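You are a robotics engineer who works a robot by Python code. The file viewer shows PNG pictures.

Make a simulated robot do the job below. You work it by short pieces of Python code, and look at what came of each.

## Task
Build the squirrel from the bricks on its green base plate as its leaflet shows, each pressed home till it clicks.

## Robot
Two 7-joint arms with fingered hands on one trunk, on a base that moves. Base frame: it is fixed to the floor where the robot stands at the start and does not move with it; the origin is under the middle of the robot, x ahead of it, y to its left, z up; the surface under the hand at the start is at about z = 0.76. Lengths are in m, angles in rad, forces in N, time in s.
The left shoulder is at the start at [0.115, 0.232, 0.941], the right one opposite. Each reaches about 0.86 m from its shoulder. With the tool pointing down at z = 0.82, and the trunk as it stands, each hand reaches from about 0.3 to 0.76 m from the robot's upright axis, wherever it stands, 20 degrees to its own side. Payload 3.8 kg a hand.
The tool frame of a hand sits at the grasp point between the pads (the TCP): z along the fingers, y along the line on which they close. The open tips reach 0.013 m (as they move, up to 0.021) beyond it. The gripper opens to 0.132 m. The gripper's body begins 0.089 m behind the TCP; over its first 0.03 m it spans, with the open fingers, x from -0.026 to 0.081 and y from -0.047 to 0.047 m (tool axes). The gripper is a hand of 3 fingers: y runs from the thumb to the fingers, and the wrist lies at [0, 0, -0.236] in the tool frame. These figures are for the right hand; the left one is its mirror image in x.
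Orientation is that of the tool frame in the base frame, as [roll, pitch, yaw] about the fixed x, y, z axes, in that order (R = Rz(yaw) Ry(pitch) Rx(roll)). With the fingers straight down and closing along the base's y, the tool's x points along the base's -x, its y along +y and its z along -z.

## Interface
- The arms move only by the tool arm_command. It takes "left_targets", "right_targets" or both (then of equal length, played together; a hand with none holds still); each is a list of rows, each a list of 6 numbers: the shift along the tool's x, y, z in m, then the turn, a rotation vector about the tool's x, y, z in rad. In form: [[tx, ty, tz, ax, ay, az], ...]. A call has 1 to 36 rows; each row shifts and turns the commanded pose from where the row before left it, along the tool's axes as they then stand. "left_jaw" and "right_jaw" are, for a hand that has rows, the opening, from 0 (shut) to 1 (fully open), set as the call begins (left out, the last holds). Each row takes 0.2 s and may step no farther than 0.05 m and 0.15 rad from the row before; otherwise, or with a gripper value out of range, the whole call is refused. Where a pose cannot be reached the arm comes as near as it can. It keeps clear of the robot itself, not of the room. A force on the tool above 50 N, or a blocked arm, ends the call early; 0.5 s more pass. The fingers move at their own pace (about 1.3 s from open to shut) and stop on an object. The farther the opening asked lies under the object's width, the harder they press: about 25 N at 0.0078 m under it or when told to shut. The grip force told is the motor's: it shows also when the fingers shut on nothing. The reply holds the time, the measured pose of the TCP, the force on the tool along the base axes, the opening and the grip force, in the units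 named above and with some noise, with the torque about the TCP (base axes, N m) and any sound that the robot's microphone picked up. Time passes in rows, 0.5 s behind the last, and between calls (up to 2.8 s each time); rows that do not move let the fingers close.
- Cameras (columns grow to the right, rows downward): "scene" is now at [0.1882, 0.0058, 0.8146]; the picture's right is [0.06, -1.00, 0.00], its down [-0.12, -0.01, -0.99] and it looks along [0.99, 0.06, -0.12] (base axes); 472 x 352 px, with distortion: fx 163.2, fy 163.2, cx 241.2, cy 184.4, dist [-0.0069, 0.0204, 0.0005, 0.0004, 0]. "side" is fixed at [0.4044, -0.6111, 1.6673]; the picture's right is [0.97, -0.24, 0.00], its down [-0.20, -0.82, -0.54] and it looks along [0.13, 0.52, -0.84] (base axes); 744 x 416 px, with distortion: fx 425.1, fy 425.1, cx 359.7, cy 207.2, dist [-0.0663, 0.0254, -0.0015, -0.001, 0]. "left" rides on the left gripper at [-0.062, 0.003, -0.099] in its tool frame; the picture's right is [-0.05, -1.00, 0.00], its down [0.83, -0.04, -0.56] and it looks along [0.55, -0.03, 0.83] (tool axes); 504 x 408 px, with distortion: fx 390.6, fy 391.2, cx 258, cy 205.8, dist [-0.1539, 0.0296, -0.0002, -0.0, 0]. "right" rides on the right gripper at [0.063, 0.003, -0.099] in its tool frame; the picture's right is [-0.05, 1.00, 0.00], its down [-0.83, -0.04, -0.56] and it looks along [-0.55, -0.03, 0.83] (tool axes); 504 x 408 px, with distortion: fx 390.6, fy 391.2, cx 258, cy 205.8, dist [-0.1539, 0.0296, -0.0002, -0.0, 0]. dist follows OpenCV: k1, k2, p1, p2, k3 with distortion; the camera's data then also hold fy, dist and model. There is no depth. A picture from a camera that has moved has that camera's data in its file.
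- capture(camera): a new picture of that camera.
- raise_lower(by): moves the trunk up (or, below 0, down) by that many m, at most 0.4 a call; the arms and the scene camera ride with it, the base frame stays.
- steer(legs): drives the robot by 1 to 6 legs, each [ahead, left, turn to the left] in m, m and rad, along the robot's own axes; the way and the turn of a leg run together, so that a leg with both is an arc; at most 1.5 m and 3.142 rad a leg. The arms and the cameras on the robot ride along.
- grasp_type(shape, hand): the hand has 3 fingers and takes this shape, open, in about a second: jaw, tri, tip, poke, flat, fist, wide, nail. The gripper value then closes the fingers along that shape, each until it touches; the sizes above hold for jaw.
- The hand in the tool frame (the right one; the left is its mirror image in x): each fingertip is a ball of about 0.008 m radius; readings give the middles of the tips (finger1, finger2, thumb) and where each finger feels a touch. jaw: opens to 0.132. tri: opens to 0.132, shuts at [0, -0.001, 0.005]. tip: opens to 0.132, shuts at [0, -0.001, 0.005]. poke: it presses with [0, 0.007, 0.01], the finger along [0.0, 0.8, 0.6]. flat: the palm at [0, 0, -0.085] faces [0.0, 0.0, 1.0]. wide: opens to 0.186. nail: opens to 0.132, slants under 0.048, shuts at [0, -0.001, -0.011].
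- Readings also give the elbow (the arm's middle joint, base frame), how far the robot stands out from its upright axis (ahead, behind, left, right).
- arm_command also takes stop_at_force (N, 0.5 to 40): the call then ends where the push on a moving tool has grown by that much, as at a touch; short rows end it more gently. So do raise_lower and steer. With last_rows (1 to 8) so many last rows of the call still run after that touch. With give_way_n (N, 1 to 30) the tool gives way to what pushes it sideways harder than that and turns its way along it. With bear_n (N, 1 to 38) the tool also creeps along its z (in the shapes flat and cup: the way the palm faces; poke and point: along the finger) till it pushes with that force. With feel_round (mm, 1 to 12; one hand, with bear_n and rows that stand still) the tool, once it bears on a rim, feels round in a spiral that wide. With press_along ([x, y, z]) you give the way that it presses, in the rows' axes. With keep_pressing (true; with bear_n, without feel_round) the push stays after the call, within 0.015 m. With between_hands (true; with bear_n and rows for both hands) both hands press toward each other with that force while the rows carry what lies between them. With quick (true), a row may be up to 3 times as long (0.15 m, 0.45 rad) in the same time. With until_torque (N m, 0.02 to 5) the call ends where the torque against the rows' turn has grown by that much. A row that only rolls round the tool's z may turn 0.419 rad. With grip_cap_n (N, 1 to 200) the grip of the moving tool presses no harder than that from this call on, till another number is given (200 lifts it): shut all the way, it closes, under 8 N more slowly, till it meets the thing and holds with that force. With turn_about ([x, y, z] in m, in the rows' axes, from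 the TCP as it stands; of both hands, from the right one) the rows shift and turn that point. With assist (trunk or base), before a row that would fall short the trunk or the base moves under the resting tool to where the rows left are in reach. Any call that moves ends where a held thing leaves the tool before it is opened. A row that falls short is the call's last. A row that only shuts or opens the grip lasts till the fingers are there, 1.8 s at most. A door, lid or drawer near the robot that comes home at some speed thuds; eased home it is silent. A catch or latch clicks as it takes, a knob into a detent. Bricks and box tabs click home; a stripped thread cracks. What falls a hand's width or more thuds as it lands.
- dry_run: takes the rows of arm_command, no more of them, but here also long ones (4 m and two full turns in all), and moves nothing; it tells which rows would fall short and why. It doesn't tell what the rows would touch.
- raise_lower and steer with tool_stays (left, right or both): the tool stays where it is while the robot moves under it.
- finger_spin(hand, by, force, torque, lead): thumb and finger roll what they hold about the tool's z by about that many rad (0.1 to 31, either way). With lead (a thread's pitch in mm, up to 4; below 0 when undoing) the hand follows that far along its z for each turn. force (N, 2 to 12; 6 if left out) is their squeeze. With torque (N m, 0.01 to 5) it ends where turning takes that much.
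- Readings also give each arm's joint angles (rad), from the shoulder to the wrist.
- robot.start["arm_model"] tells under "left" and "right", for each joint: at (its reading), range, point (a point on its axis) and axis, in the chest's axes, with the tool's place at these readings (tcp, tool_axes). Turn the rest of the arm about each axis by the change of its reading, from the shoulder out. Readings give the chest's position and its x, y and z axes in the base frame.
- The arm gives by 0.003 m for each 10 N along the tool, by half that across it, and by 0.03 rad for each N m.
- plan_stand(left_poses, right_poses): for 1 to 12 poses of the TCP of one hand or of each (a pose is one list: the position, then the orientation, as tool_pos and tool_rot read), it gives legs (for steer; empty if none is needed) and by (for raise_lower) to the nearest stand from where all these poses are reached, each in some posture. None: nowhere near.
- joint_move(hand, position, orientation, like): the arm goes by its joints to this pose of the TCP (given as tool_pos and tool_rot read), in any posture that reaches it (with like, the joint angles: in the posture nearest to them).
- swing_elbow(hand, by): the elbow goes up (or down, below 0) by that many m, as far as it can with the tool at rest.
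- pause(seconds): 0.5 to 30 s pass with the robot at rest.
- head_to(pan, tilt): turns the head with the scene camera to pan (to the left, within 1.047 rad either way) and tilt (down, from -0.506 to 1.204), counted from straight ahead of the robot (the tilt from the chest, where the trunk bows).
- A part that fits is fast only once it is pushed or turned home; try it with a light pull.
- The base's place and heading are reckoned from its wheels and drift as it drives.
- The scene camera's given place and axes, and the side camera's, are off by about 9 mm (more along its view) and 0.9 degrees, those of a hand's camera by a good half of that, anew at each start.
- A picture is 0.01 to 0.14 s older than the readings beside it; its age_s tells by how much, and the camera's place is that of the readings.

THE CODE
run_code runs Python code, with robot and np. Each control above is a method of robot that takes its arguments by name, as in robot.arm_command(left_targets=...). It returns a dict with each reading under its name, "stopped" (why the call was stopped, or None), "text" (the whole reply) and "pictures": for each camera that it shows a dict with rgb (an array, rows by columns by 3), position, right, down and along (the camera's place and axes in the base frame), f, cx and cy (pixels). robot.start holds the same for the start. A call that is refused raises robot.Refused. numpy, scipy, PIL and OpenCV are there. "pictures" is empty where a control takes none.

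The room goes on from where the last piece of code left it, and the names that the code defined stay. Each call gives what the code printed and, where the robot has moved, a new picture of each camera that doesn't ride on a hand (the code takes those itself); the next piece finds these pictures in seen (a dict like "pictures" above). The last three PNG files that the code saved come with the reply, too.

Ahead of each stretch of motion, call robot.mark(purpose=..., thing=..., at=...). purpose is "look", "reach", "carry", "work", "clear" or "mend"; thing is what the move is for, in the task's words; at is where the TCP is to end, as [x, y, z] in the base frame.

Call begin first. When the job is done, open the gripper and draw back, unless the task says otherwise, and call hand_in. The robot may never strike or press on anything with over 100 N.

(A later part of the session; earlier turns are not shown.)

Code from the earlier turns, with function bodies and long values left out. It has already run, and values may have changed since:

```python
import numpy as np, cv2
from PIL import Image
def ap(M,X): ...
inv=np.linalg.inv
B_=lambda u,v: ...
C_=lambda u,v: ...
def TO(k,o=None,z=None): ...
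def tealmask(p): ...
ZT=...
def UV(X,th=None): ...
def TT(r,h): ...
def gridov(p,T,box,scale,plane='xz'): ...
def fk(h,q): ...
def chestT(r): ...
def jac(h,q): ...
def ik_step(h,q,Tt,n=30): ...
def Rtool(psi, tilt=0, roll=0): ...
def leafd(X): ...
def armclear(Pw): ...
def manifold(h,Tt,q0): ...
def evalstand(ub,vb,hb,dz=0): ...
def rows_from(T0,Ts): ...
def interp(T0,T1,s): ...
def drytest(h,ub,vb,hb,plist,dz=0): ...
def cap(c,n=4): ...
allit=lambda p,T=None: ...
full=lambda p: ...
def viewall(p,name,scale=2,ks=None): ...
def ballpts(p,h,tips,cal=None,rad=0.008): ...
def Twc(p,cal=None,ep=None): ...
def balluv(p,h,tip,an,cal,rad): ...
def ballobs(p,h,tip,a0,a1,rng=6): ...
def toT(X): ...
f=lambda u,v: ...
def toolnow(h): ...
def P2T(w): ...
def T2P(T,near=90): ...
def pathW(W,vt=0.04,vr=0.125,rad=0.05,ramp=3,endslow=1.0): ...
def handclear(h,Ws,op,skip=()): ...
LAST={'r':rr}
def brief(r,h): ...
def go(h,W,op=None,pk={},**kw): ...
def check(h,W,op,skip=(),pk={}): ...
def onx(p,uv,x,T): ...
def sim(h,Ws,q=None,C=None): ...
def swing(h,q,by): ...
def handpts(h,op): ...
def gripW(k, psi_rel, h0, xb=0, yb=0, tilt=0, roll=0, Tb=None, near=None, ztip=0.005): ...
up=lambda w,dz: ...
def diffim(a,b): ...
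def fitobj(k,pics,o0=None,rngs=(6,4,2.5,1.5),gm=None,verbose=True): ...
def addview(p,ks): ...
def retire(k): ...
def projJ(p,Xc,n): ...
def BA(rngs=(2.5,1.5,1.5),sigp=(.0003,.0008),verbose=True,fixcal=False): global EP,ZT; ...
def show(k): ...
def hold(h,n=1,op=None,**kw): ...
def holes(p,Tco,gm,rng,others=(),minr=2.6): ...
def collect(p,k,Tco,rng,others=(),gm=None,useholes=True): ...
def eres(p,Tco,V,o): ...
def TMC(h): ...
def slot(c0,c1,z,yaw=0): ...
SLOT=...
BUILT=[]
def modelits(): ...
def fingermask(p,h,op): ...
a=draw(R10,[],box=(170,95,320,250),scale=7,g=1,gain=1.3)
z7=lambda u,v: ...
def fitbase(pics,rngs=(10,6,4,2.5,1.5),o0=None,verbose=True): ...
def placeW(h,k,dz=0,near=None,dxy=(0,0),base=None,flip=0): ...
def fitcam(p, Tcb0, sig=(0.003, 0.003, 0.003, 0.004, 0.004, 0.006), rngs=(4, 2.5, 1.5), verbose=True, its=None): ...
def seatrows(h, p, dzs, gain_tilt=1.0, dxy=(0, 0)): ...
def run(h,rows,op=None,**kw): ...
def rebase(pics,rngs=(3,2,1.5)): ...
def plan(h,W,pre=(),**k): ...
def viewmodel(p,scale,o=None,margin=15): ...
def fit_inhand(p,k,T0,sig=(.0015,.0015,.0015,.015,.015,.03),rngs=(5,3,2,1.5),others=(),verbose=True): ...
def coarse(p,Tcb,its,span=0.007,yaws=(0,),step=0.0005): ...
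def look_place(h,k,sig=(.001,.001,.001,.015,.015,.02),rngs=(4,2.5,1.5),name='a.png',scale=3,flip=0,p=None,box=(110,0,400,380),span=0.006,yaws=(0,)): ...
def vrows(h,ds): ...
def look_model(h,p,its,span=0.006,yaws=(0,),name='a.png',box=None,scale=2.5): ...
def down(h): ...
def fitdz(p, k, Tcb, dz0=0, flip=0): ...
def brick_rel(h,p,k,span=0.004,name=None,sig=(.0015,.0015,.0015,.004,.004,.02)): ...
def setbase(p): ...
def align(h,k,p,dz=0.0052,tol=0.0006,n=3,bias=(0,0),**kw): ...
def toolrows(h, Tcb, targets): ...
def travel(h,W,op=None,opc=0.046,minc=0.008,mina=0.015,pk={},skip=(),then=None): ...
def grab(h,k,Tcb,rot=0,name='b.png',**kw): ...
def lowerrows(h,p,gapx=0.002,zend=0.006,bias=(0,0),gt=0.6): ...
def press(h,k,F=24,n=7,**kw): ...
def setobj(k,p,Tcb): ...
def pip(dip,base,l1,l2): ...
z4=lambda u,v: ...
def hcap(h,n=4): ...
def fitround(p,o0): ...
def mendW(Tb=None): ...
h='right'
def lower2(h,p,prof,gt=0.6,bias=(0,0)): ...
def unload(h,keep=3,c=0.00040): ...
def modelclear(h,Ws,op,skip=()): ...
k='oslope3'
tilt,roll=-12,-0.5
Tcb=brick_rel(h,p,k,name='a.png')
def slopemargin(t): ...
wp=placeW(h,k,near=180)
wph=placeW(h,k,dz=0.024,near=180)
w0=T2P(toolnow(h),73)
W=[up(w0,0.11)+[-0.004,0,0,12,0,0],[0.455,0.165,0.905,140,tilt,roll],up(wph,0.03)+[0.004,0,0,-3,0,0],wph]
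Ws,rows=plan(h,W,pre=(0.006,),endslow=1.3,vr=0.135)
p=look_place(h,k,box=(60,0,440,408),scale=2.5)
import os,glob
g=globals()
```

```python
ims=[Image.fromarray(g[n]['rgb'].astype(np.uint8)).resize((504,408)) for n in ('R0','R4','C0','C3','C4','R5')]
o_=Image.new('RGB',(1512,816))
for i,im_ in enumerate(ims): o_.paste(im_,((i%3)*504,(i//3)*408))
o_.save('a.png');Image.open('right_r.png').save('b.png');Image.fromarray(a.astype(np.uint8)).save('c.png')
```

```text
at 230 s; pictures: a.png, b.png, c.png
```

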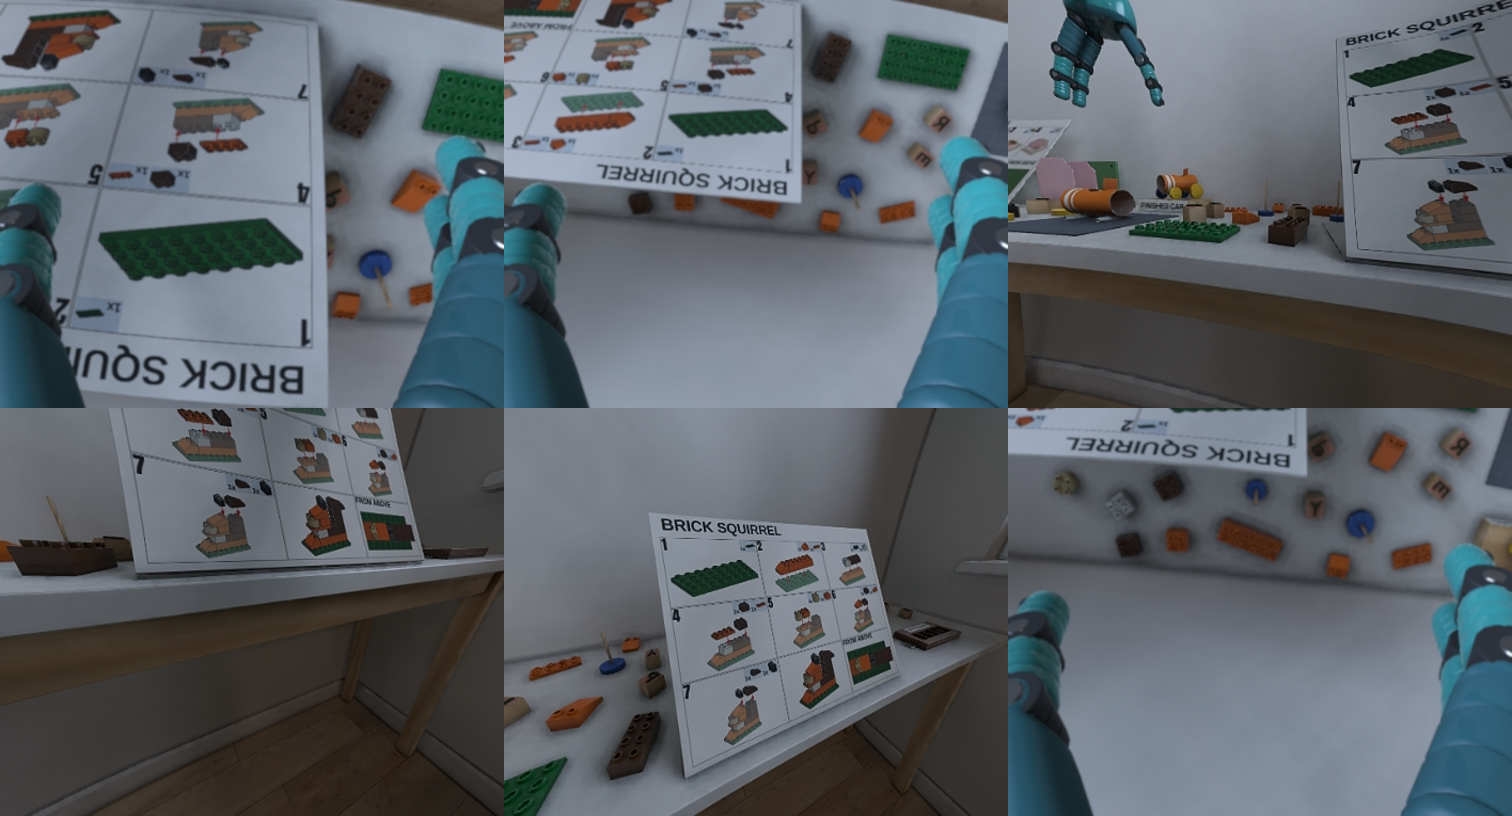

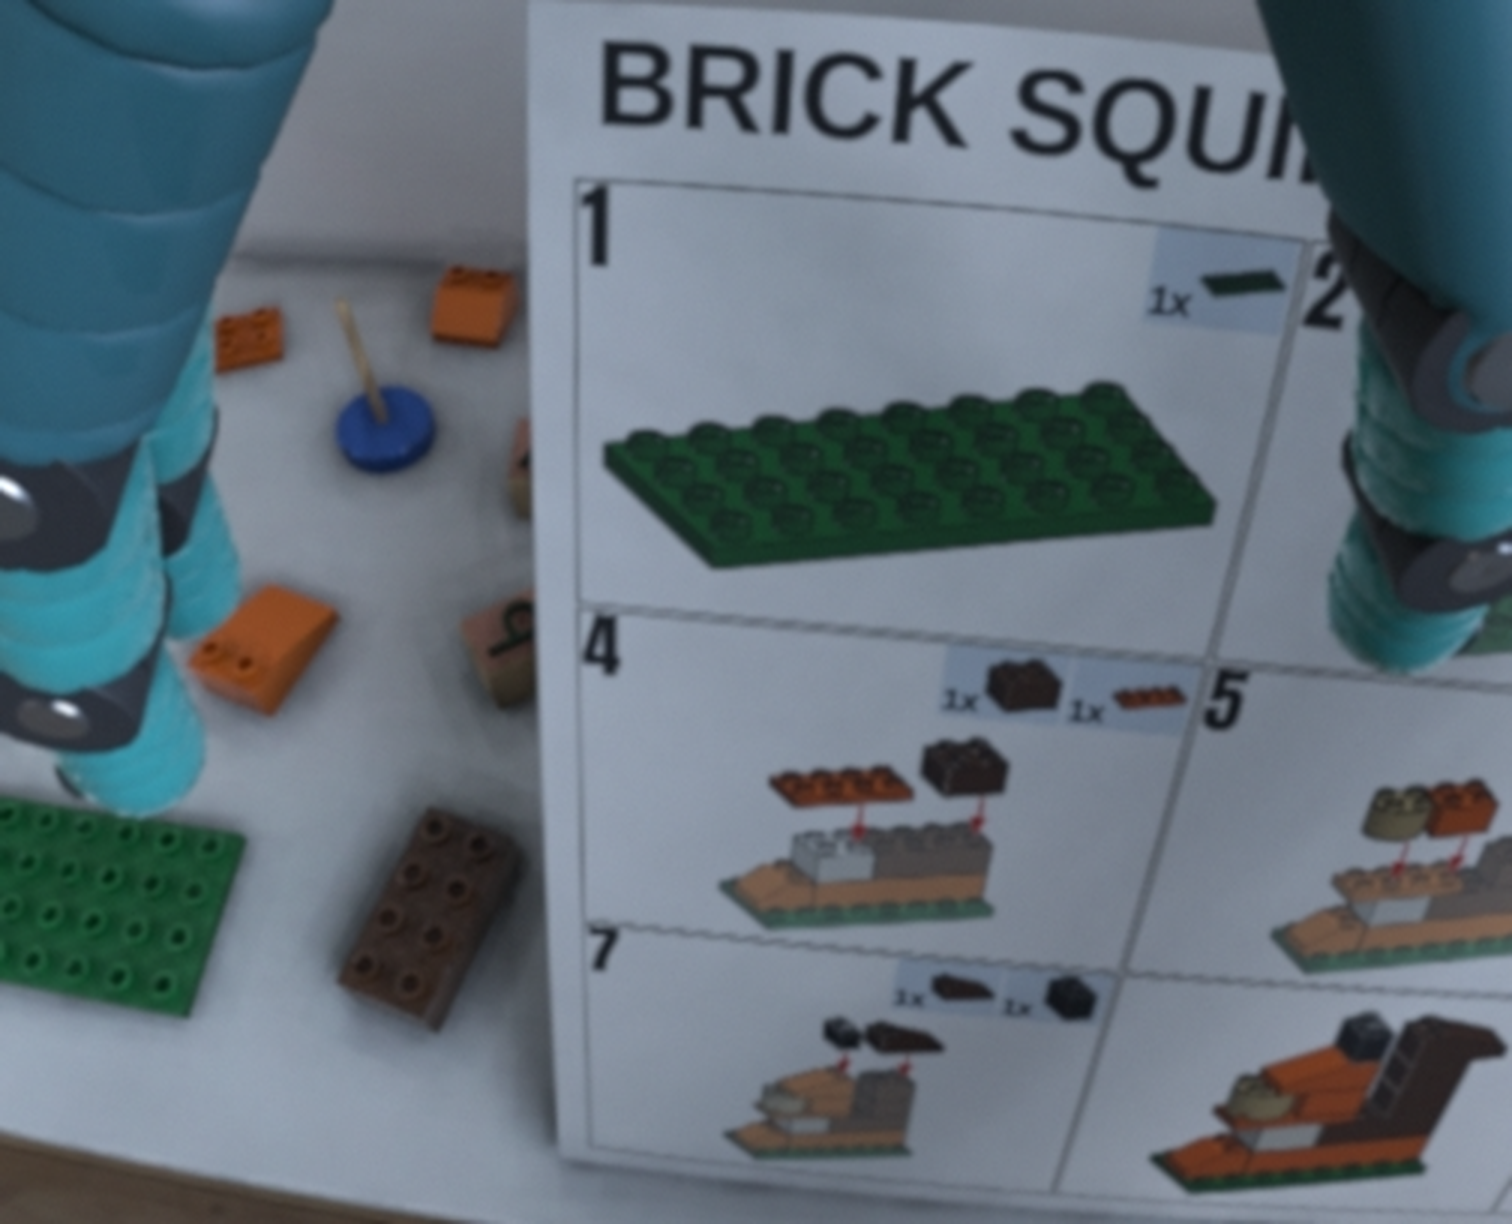

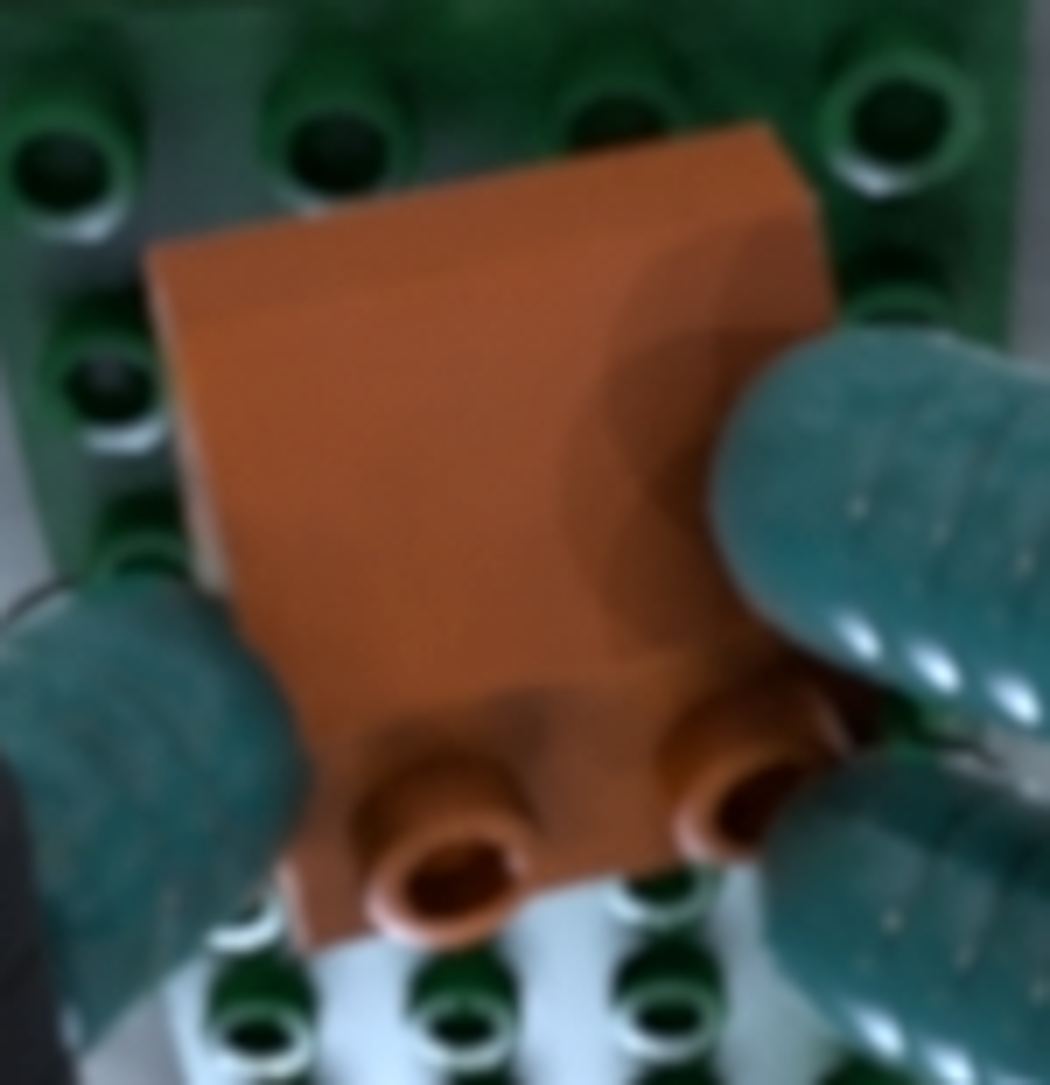

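```python
rows=lowerrows(h,p,gapx=0.0,zend=0.0066);r=run(h,rows)
p=look_place(h,k,box=(60,0,440,408),scale=2.5,span=0.003)
if np.hypot(*p['e'][:2])>0.00075:
    p,ok=align(h,k,p,dz=0.0054,tol=0.00075,n=1,box=(60,0,440,408),scale=2.5);print(ok)
```

```text
t=231.1 stop=None pose=[0.406, 0.1785, 0.8519, 179.8664, -12.4332, -1.5809] F=[0.4, -0.1, 0.1] Tq=[0.0, -0.02, -0.01] open=0.0266 grip=24.9
  elbow=[ 0.512 -0.046  1.139] armclear=[0.061 0.157] q=[1.991, 0.162, -1.477, 1.607, 1.696, -1.564, -1.134] chest=[0.1464, -0.0005, 1.1277]
  | right_touch: [[0.011, 0.0174, 0.005], [-0.0122, 0.0171, 0.0051], [-0.0007, -0.0149, 0.0042]]
  | right joints allow a turn about the tool's z of: [4.712, -1.745]
in hand oslope3 shift mm [ 0.09 -0.03  0.16] turn deg [-0.18 -0.25  0.02] rms 0.21 179
coarse [-1.  -0.5  0. ]
cam fit [-0.4 -0.5  1.5 -0.2  0.9  0.4] rms 0.26 473 sd [0.23 0.32 0.18 1.87 1.24 1.67]
OFF SEAT mm [-0.35  0.16  5.88] deg [-0.08 -0.4   0.22]
at 231 s; pictures: scene, side, a.png
```

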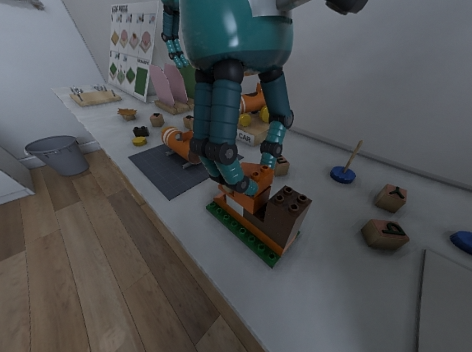

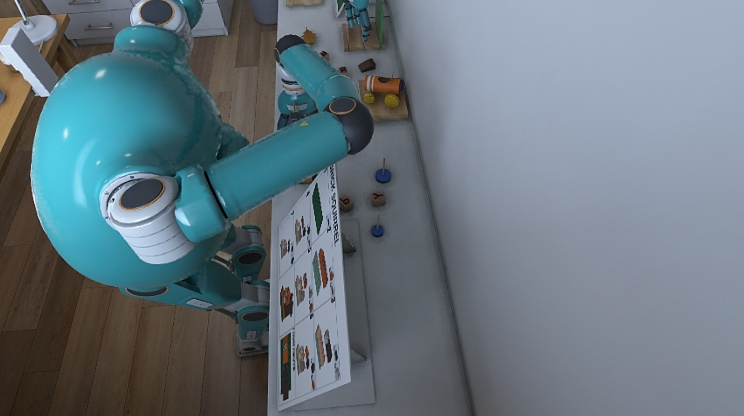

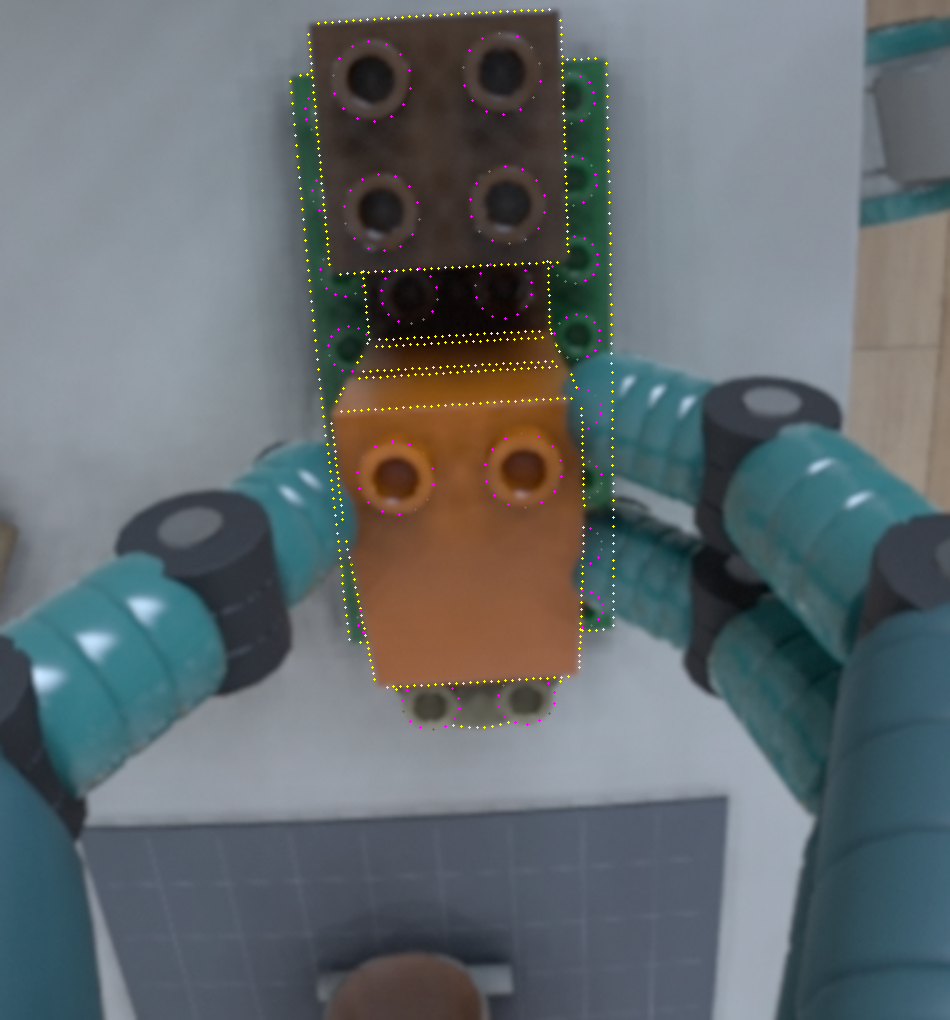

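```python
robot.mark(purpose='work',thing='large orange slope',at=[round(float(x),3) for x in P2T(wp)[:3,3]])
r,p=press(h,k,F=27,n=8,box=(60,0,440,408),scale=2.5)
ps=cap('scene');Image.fromarray(ps['rgb'][130:280,190:320].astype(np.uint8)).resize((780,900),Image.BICUBIC).save('b.png')
```

```text
t=232.9 stop=None pose=[0.4058, 0.1777, 0.8467, 179.9809, -12.2613, -1.5809] F=[1.1, -4.6, 27.0] Tq=[-0.02, 0.08, 0.02] open=0.0286 grip=25.0
  elbow=[ 0.509 -0.049  1.138] armclear=[0.056 0.158] q=[1.977, 0.155, -1.482, 1.597, 1.684, -1.559, -1.141] chest=[0.1458, -0.0015, 1.1281]
  | left_mean force: [-0.11, -0.13, 0.05]
  | right_mean force: [0.22, -2.8, 19.62]
  | right_touch: [[0.0118, 0.017, 0.0036], [-0.0114, 0.0167, 0.0043], [0.0007, -0.0138, 0.0035]]
  | right joints allow a turn about the tool's z of: [4.189, -1.745]
  | heard: click
in hand oslope3 shift mm [-0.01  0.39  2.13] turn deg [-0.2  -0.71 -0.03] rms 0.22 160
coarse [-0.5 -0.5  0. ]
cam fit [-0.3  0.  -0.2  0.1  1.3 -3.9] rms 0.26 435 sd [0.21 0.3  0.19 1.8  1.24 1.57]
OFF SEAT mm [ 0.39 -0.11  0.78] deg [-0.22 -1.21 -0.05]
tips in brick [[-21.5, 21.6, 12.3], [2.1, 20.9, 7.4], [-9.7, -21.2, 10.3]]
at 233 s; pictures: scene, side, a.png, b.png
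```

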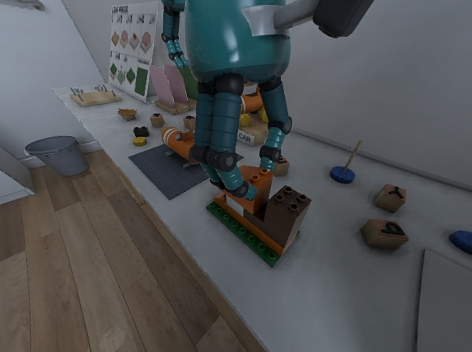

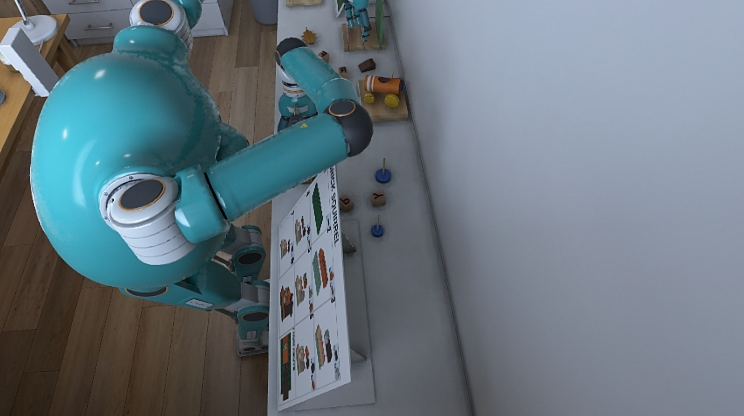

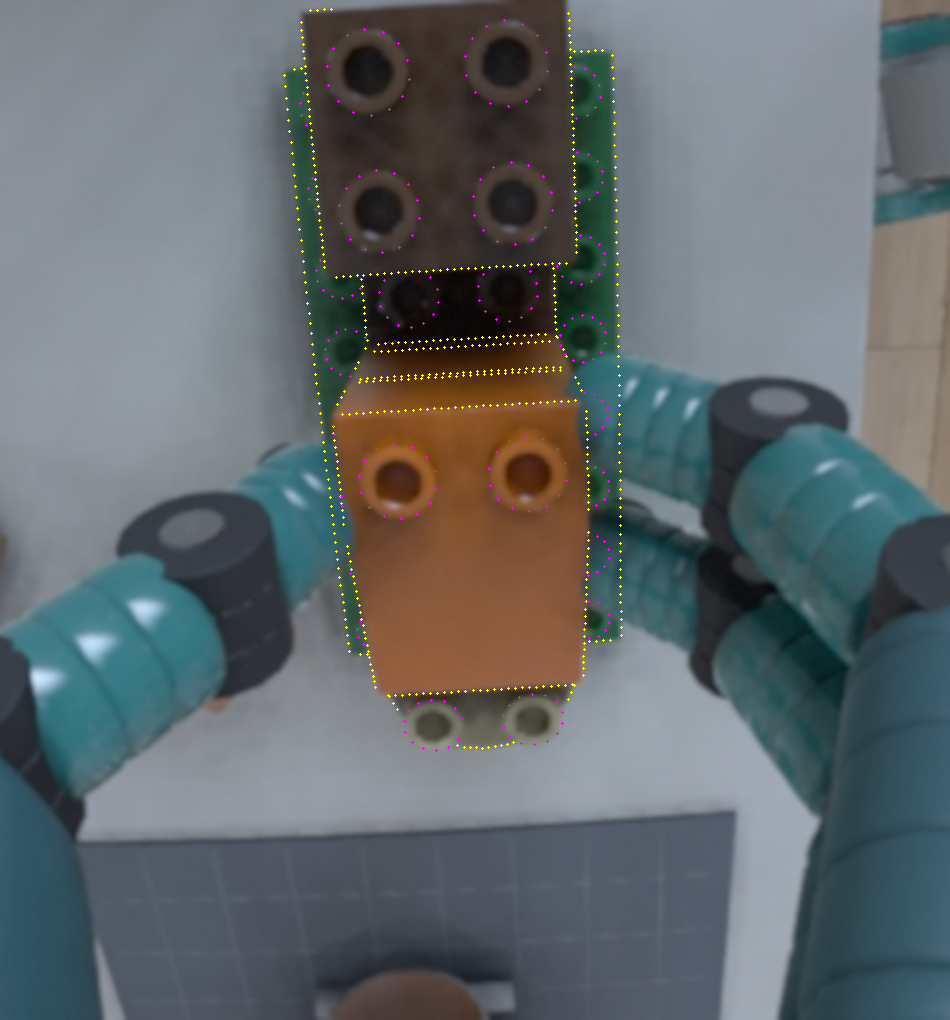

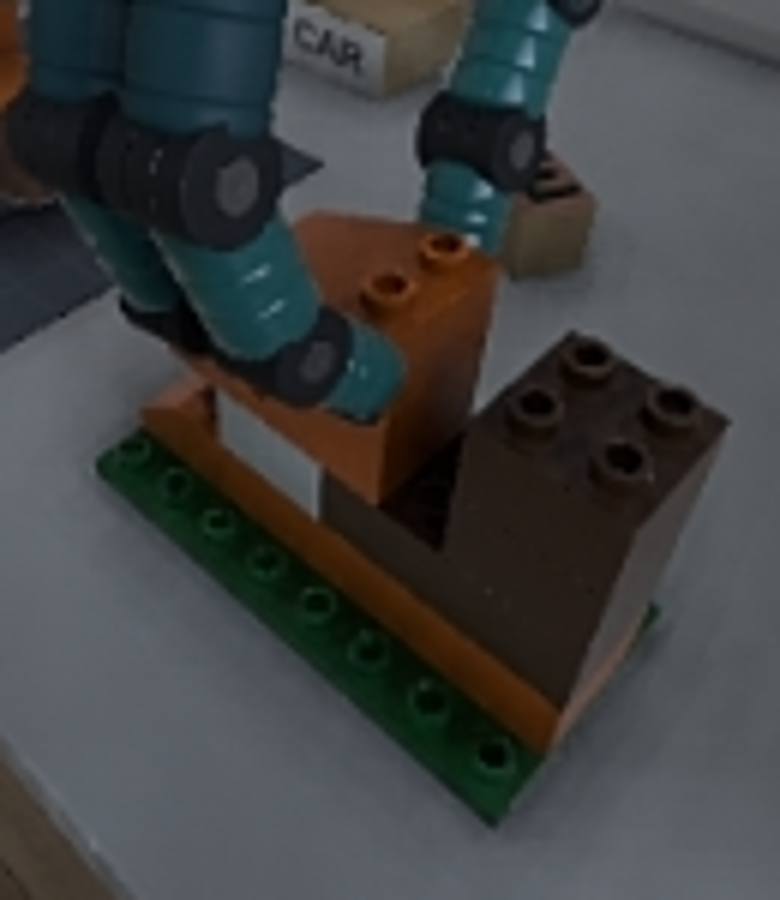

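```python
BUILT.append('oslope3');setbase(p)
unload(h);r=hold(h,1,op=0.048)
p=hcap(h);Tcb,o=look_model(h,p,modelits(),name='a.png',scale=2);print((ap(inv(TMC(h)@Tcb),r[h+'_fingertips'])*1000).round(1).tolist());setbase(p)
w0=T2P(toolnow(h),180)
W=[up(w0,0.075),[0.50,0.13,0.935,205,-6,0],[0.585,0.05,0.935,232,0,0]]
Ws,rows=plan(h,W,pre=(0.008,));print(len(rows),handclear(h,Ws,0.05),handclear(h,Ws[-1:],0.132),modelclear(h,Ws[2:],0.05),sim(h,list(Ws))[1]);print(robot.dry_run(right_targets=rows)['text'][:200])
```

```text
base [0.4054 0.1797] 89.85
t=233.6 stop=None pose=[0.4059, 0.1799, 0.8466, 179.9809, -12.2613, -1.5809] F=[0.6, -0.7, 5.3] Tq=[0.02, 0.06, -0.03] open=0.028 grip=25.0
  elbow=[ 0.511 -0.049  1.137] armclear=[0.057 0.157] q=[1.981, 0.155, -1.478, 1.599, 1.684, -1.562, -1.138] chest=[0.1468, -0.0006, 1.1273]
  | right_touch: [[0.0106, 0.017, 0.0048], [-0.0128, 0.0169, 0.0052], [-0.0002, -0.0143, 0.0027]]
  | right joints allow a turn about the tool's z of: [4.189, -1.745]
t=235.2 stop=None pose=[0.406, 0.1799, 0.8467, 179.9809, -12.3759, -1.5809] F=[0.1, 0.4, 0.7] Tq=[0.02, 0.02, -0.02] open=0.048 grip=0.0
  elbow=[ 0.511 -0.049  1.137] armclear=[0.057 0.157] q=[1.981, 0.155, -1.478, 1.6, 1.686, -1.562, -1.138] chest=[0.147, -0.0003, 1.1275]
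  | left_mean force: [0.1, 0.28, -0.24]
  | right_mean force: [-0.04, -0.08, 0.37]
  | right joints allow a turn about the tool's z of: [4.189, -1.745]
coarse [ 0.5 -0.5  0. ]
cam fit [ 0.2  0.2 -0.8  1.2 -1.5 -3.2] rms 0.35 715 sd [0.15 0.25 0.17 1.56 0.92 1.14]
base [0.4061 0.1798] 90.0
[[-13.0, 31.4, 84.7], [9.8, 31.3, 79.7], [-1.9, -33.6, 82.1]]
base [0.4061 0.1798] 90.0
13 {'wall': 0.051, 'leaflet': 0.057, 'R': 0.06, 'stick1': 0.089} {'wall': 0.051, 'leaflet': 0.052, 'stick1': 0.087, 'strut1': 0.09} (0.0181, 'oslope3', 0) leaf/wall [0.062 0.092] err 0.0000 elbow [ 0.546 -0.247  1.167] margin j6 0.35
every row is in reach
right fingertips at the last pose, as now bent (base frame): [[0.569, -0.073, 0.929], [0.553, -0.056, 0.929], [0.609, -0.02, 0.93]]
at 235 s; pictures: scene, side, a.png
```

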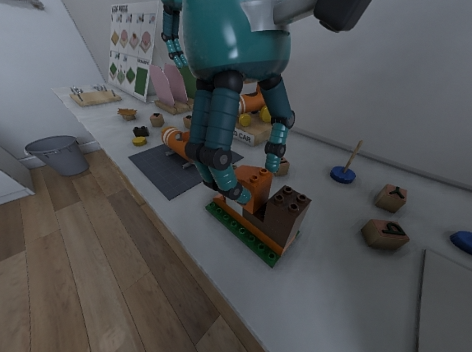

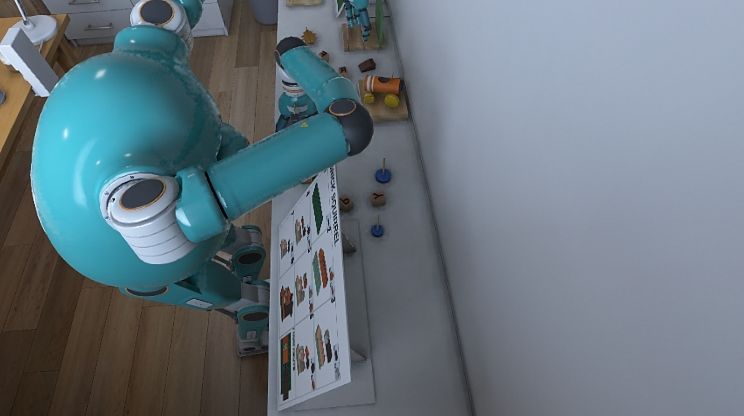

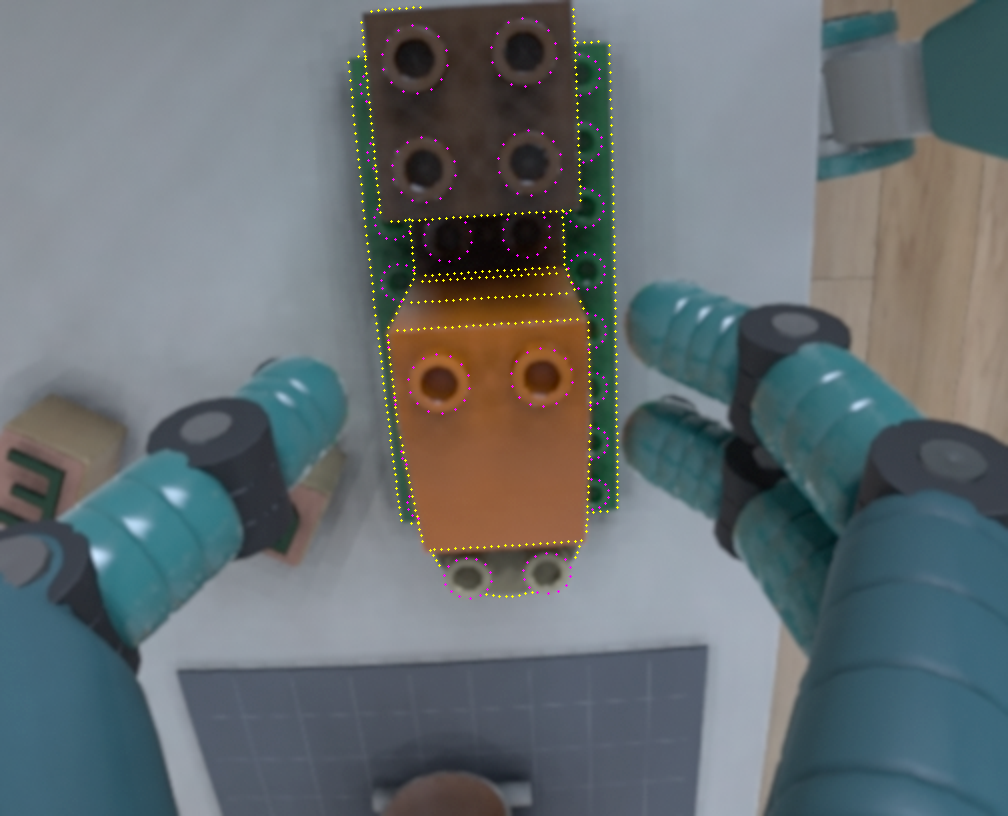

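```python
robot.mark(purpose='clear',thing='large orange slope',at=[round(float(x),3) for x in P2T(np.array(W[-1],float))[:3,3]])
r=travel(h,W,op=0.09,opc=0.09,pk=dict(pre=(0.008,)))
ps=cap('scene');o=fitbase([ps],rngs=(4,3,2,1.5));Image.fromarray(viewmodel(ps,5,o)).save('b.png')
pr=hcap('right');Tcb,o2=look_model('right',pr,modelits(),name='c.png',scale=2)
h='left';k='bslope';p=hcap(h);Tcb=brick_rel(h,p,k,span=0.006,name='a.png');setobj(k,p,Tcb)
tilt,roll=10,-1
wg=gripW(k,-90,0.0128,xb=-0.009,tilt=tilt,roll=roll,near=105,ztip=0.004);wp=T2P(TO('base')@SLOT[k]@inv(TO(k))@P2T(wg),180);print(wg.round(3),wp.round(3))
Ws,rows=plan(h,[up(wg,0.034),wg]);W2=pathW([wg,up(wg,0.14),[0.47,0.42,0.93,145,tilt,roll],up(wp,0.06),wp])
print(handclear(h,Ws,0.046,skip=(k,)),sim(h,Ws)[1]);print(handclear(h,W2,0.028,skip=(k,)),modelclear(h,W2[:-2],0.028),sim(h,list(Ws)+list(W2))[1])
```

```text
13 rows {'leaflet': 0.051, 'wall': 0.051, 'R': 0.056, 'E': 0.077} leaf/wall [0.062 0.092] err 0.0000 elbow [ 0.546 -0.247  1.167] margin j6 0.35 | every row is in reach
t=238.3 stop=None pose=[0.5838, 0.0461, 0.9334, 231.9482, 0.0573, -0.034] F=[0.4, 0.3, -0.1] Tq=[0.03, 0.0, 0.0] open=0.0894 grip=0.0
  elbow=[ 0.545 -0.25   1.164] armclear=[0.085 0.093] q=[1.868, 0.799, -1.274, 1.778, 1.651, -1.573, -2.506] chest=[0.147, -0.0007, 1.1296]
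  | right joints allow a turn about the tool's z of: [5.585, -0.349]
base from ['scene'] [0.4044 0.1801] 90.11 rms 0.23 348
coarse [1.5 2.5 0. ]
cam fit [-0.7  0.4 -2.   2.3  1.6 -0.3] rms 0.21 487 sd [1.35 1.43 0.85 3.81 3.58 3.17]
base [0.4047 0.1804] 90.06
cam fit [-0.8  0.2 -0.9  0.1 -4.6 19.8] rms 0.23 148 sd [1.73 0.84 0.89 3.26 5.97 8.52]
tips in brick [[11.8, -36.6, 142.1], [36.2, -34.9, 139.8], [21.2, 32.8, 139.0]]
bslope [0.6082 0.552 ] -164.41
[  0.616   0.554   0.777 105.589  10.     -1.   ] [ 4.06000e-01  1.32000e-01  8.60000e-01  1.79995e+02  1.00000e+01
 -1.00000e+00]
{'rack': 0.023, 'wall': 0.029, 'stand': 0.039, 'fincar': 0.051} leaf/wall [0.388 0.099] err 0.0000 elbow [0.31  0.545 1.144] margin j6 0.72
{'rack': 0.027, 'wall': 0.029, 'stand': 0.046, 'fincar': 0.054} (0.0246, 'br2', 17) leaf/wall [0.1   0.099] err 0.0000 elbow [0.455 0.371 1.187] margin j4 0.10
at 238 s; pictures: scene, side, b.png, c.png, a.png
```

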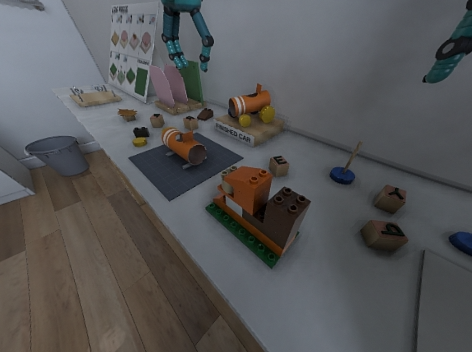

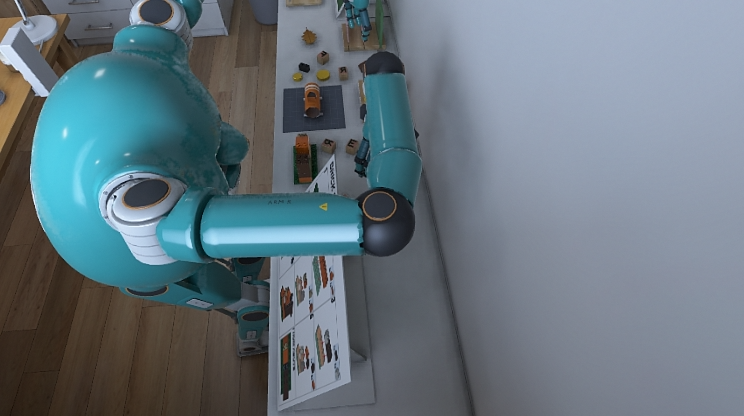

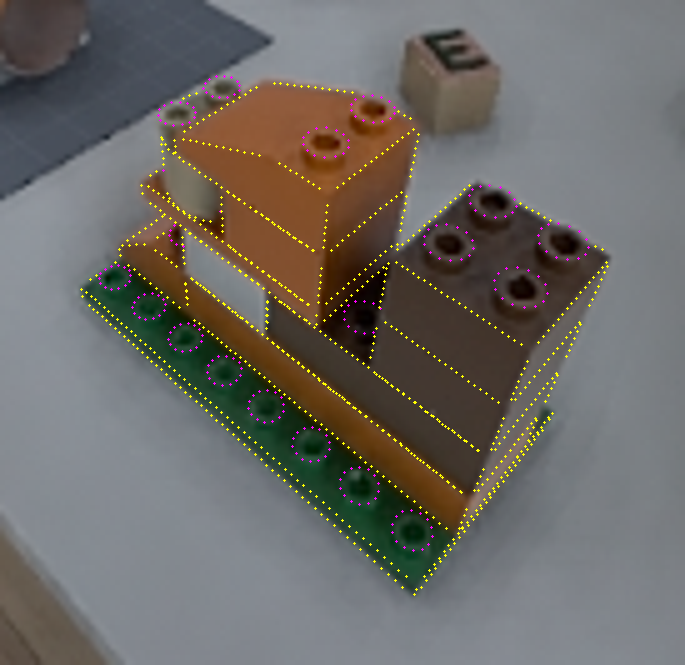

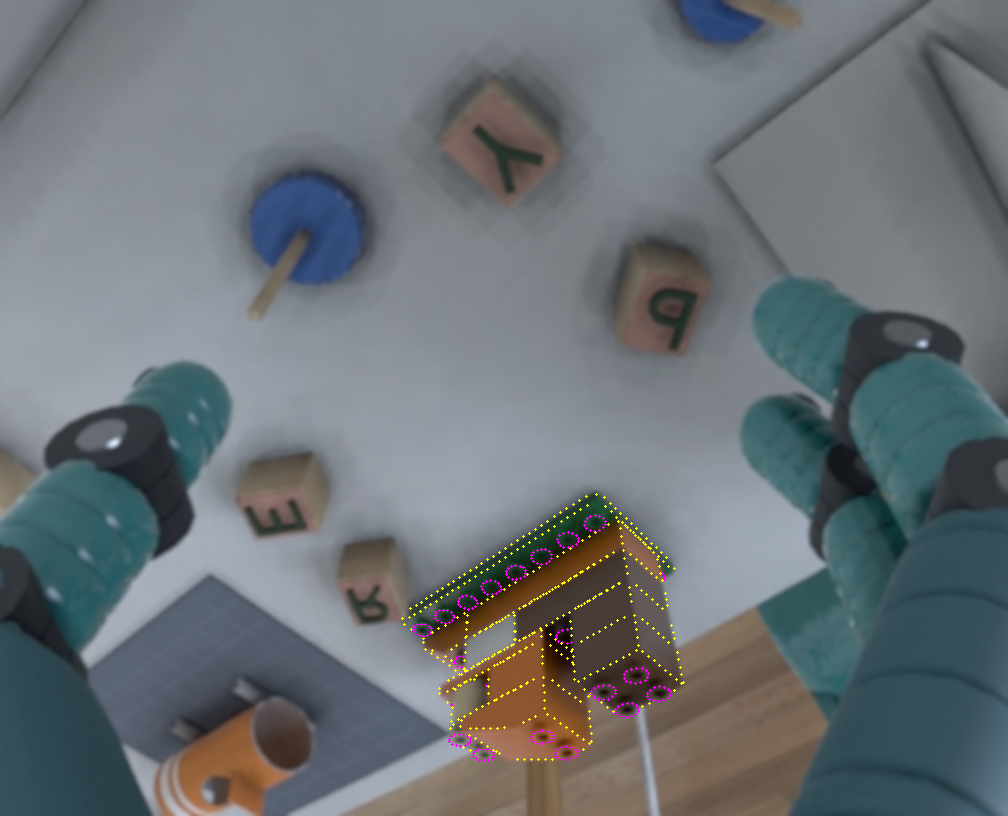

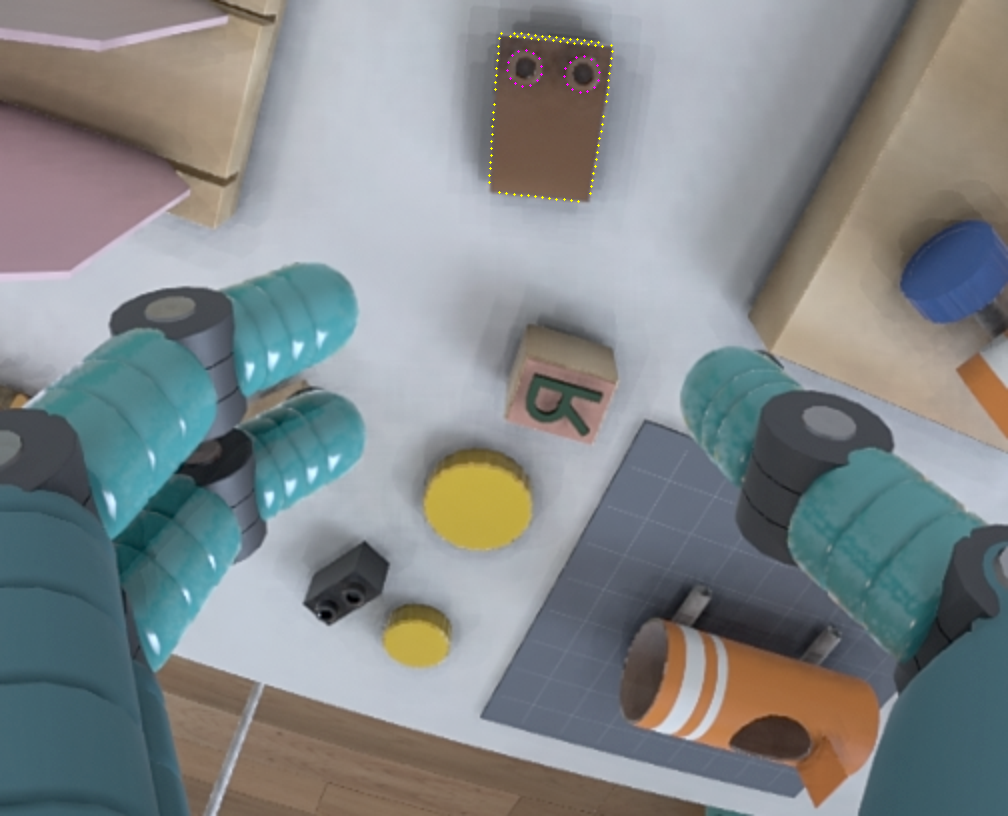

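```python
robot.mark(purpose='reach',thing='brown slope',at=[round(float(x),3) for x in P2T(wg)[:3,3]])
r=travel(h,[up(wg,0.075)+[-0.006,0,0,0,0,0],up(wg,0.032)],op=0.046,opc=0.05,skip=(k,),then=wg,pk=dict(endslow=1.2))
p=hcap(h);Tcb=brick_rel(h,p,k,name='a.png',span=0.005);setobj(k,p,Tcb);dzb=(Twc(p)@Tcb)[2,3]-ZT;print(dzb)
```

```text
6 rows {'rack': 0.023, 'wall': 0.029, 'fincar': 0.051, 'stand': 0.052} leaf/wall [0.388 0.099] err 0.0000 elbow [0.31  0.545 1.144] margin j6 0.73 | every row is in reach
t=239.9 stop=None pose=[0.614, 0.5542, 0.8066, 105.3245, 10.1414, -0.6642] F=[1.2, -0.2, 0.4] Tq=[0.0, 0.0, 0.0] open=0.0456 grip=0.0
  elbow=[0.301 0.554 1.157] armclear=[0.388 0.101] q=[1.597, 1.403, -1.602, 1.388, -1.464, 0.995, -1.117] chest=[0.147, -0.0007, 1.1296]
  | left joints allow a turn about the tool's z of: [1.745, -4.014]
cam fit [  0.3  -2.3   0.7 -15.9  -1.1   3.6] rms 0.26 177 sd [0.61 1.08 0.5  6.67 3.83 5.33]
tips in brick [[-20.2, -30.5, 44.6], [3.9, -31.2, 39.3], [-8.0, 32.5, 43.0]]
bslope [0.6067 0.553 ] -164.62
-0.0006493200485819806
at 240 s; pictures: scene, side, a.png
```

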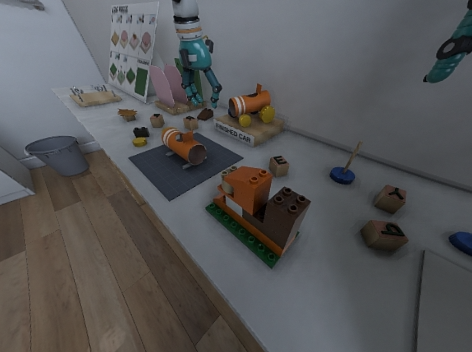

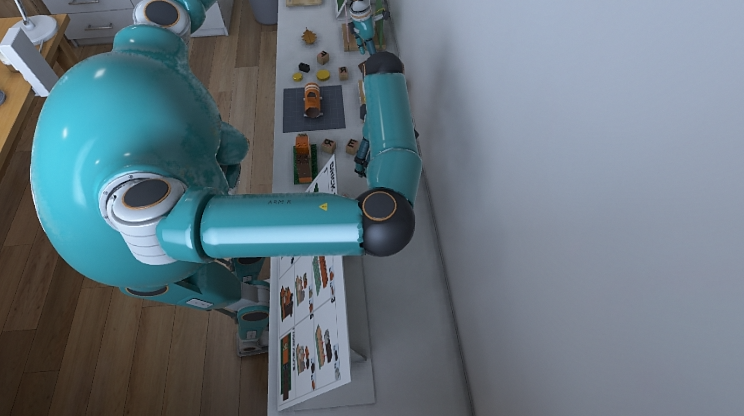

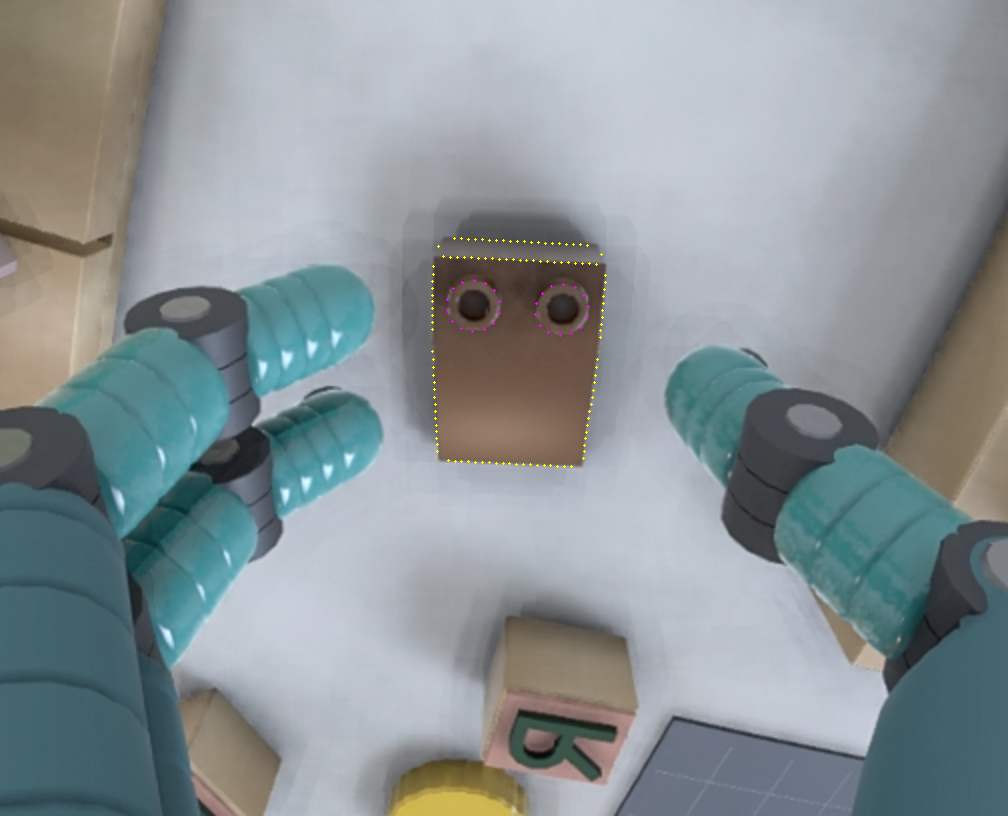

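```python
wg=gripW(k,-90,0.013,xb=-0.0088,tilt=tilt,roll=roll,near=105,ztip=0.004)
r=travel(h,[wg],skip=(k,),minc=0.006,pk=dict(endslow=1.3))
p=hcap(h);Tcb=brick_rel(h,p,k,name='a.png')
tips=ap(inv(TMC(h)@Tcb),LAST['r'][h+'_fingertips']);m=np.array(slopemargin(tips));print(m)
if m[:,0].min()>1.8 and m[:,1].min()>2.8 and m[:,2].min()>3.0 and r[h+'_force'][2]<4:
    p=grab(h,k,Tcb,rot=0);print(placeW(h,k,near=180).round(3))
```

```text
4 rows {'rack': 0.023, 'wall': 0.031, 'stand': 0.039, 'fincar': 0.052} leaf/wall [0.388 0.101] err 0.0000 elbow [0.308 0.547 1.142] margin j3 0.95 | every row is in reach
t=241.2 stop=None pose=[0.6159, 0.5554, 0.7795, 105.611, 9.9695, -1.1799] F=[0.5, -0.1, 0.1] Tq=[0.01, -0.01, -0.02] open=0.0456 grip=0.1
  elbow=[0.308 0.546 1.141] armclear=[0.388 0.097] q=[1.553, 1.354, -1.609, 1.34, -1.48, 0.955, -1.11] chest=[0.147, -0.0007, 1.1296]
  | left joints allow a turn about the tool's z of: [1.745, -4.363]
cam fit [  0.2  -2.3  -0.7 -19.4  -0.5  -5.2] rms 0.28 207 sd [0.46 0.67 0.42 4.95 3.52 4.44]
tips in brick [[-22.8, -30.9, 16.7], [1.3, -31.5, 11.4], [-10.9, 32.2, 14.8]]
[[ 1.1  2.5  8. ]
 [25.2  7.8  3.6]
 [13.   4.4  5.2]]
at 241 s; pictures: scene, side, a.png
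```

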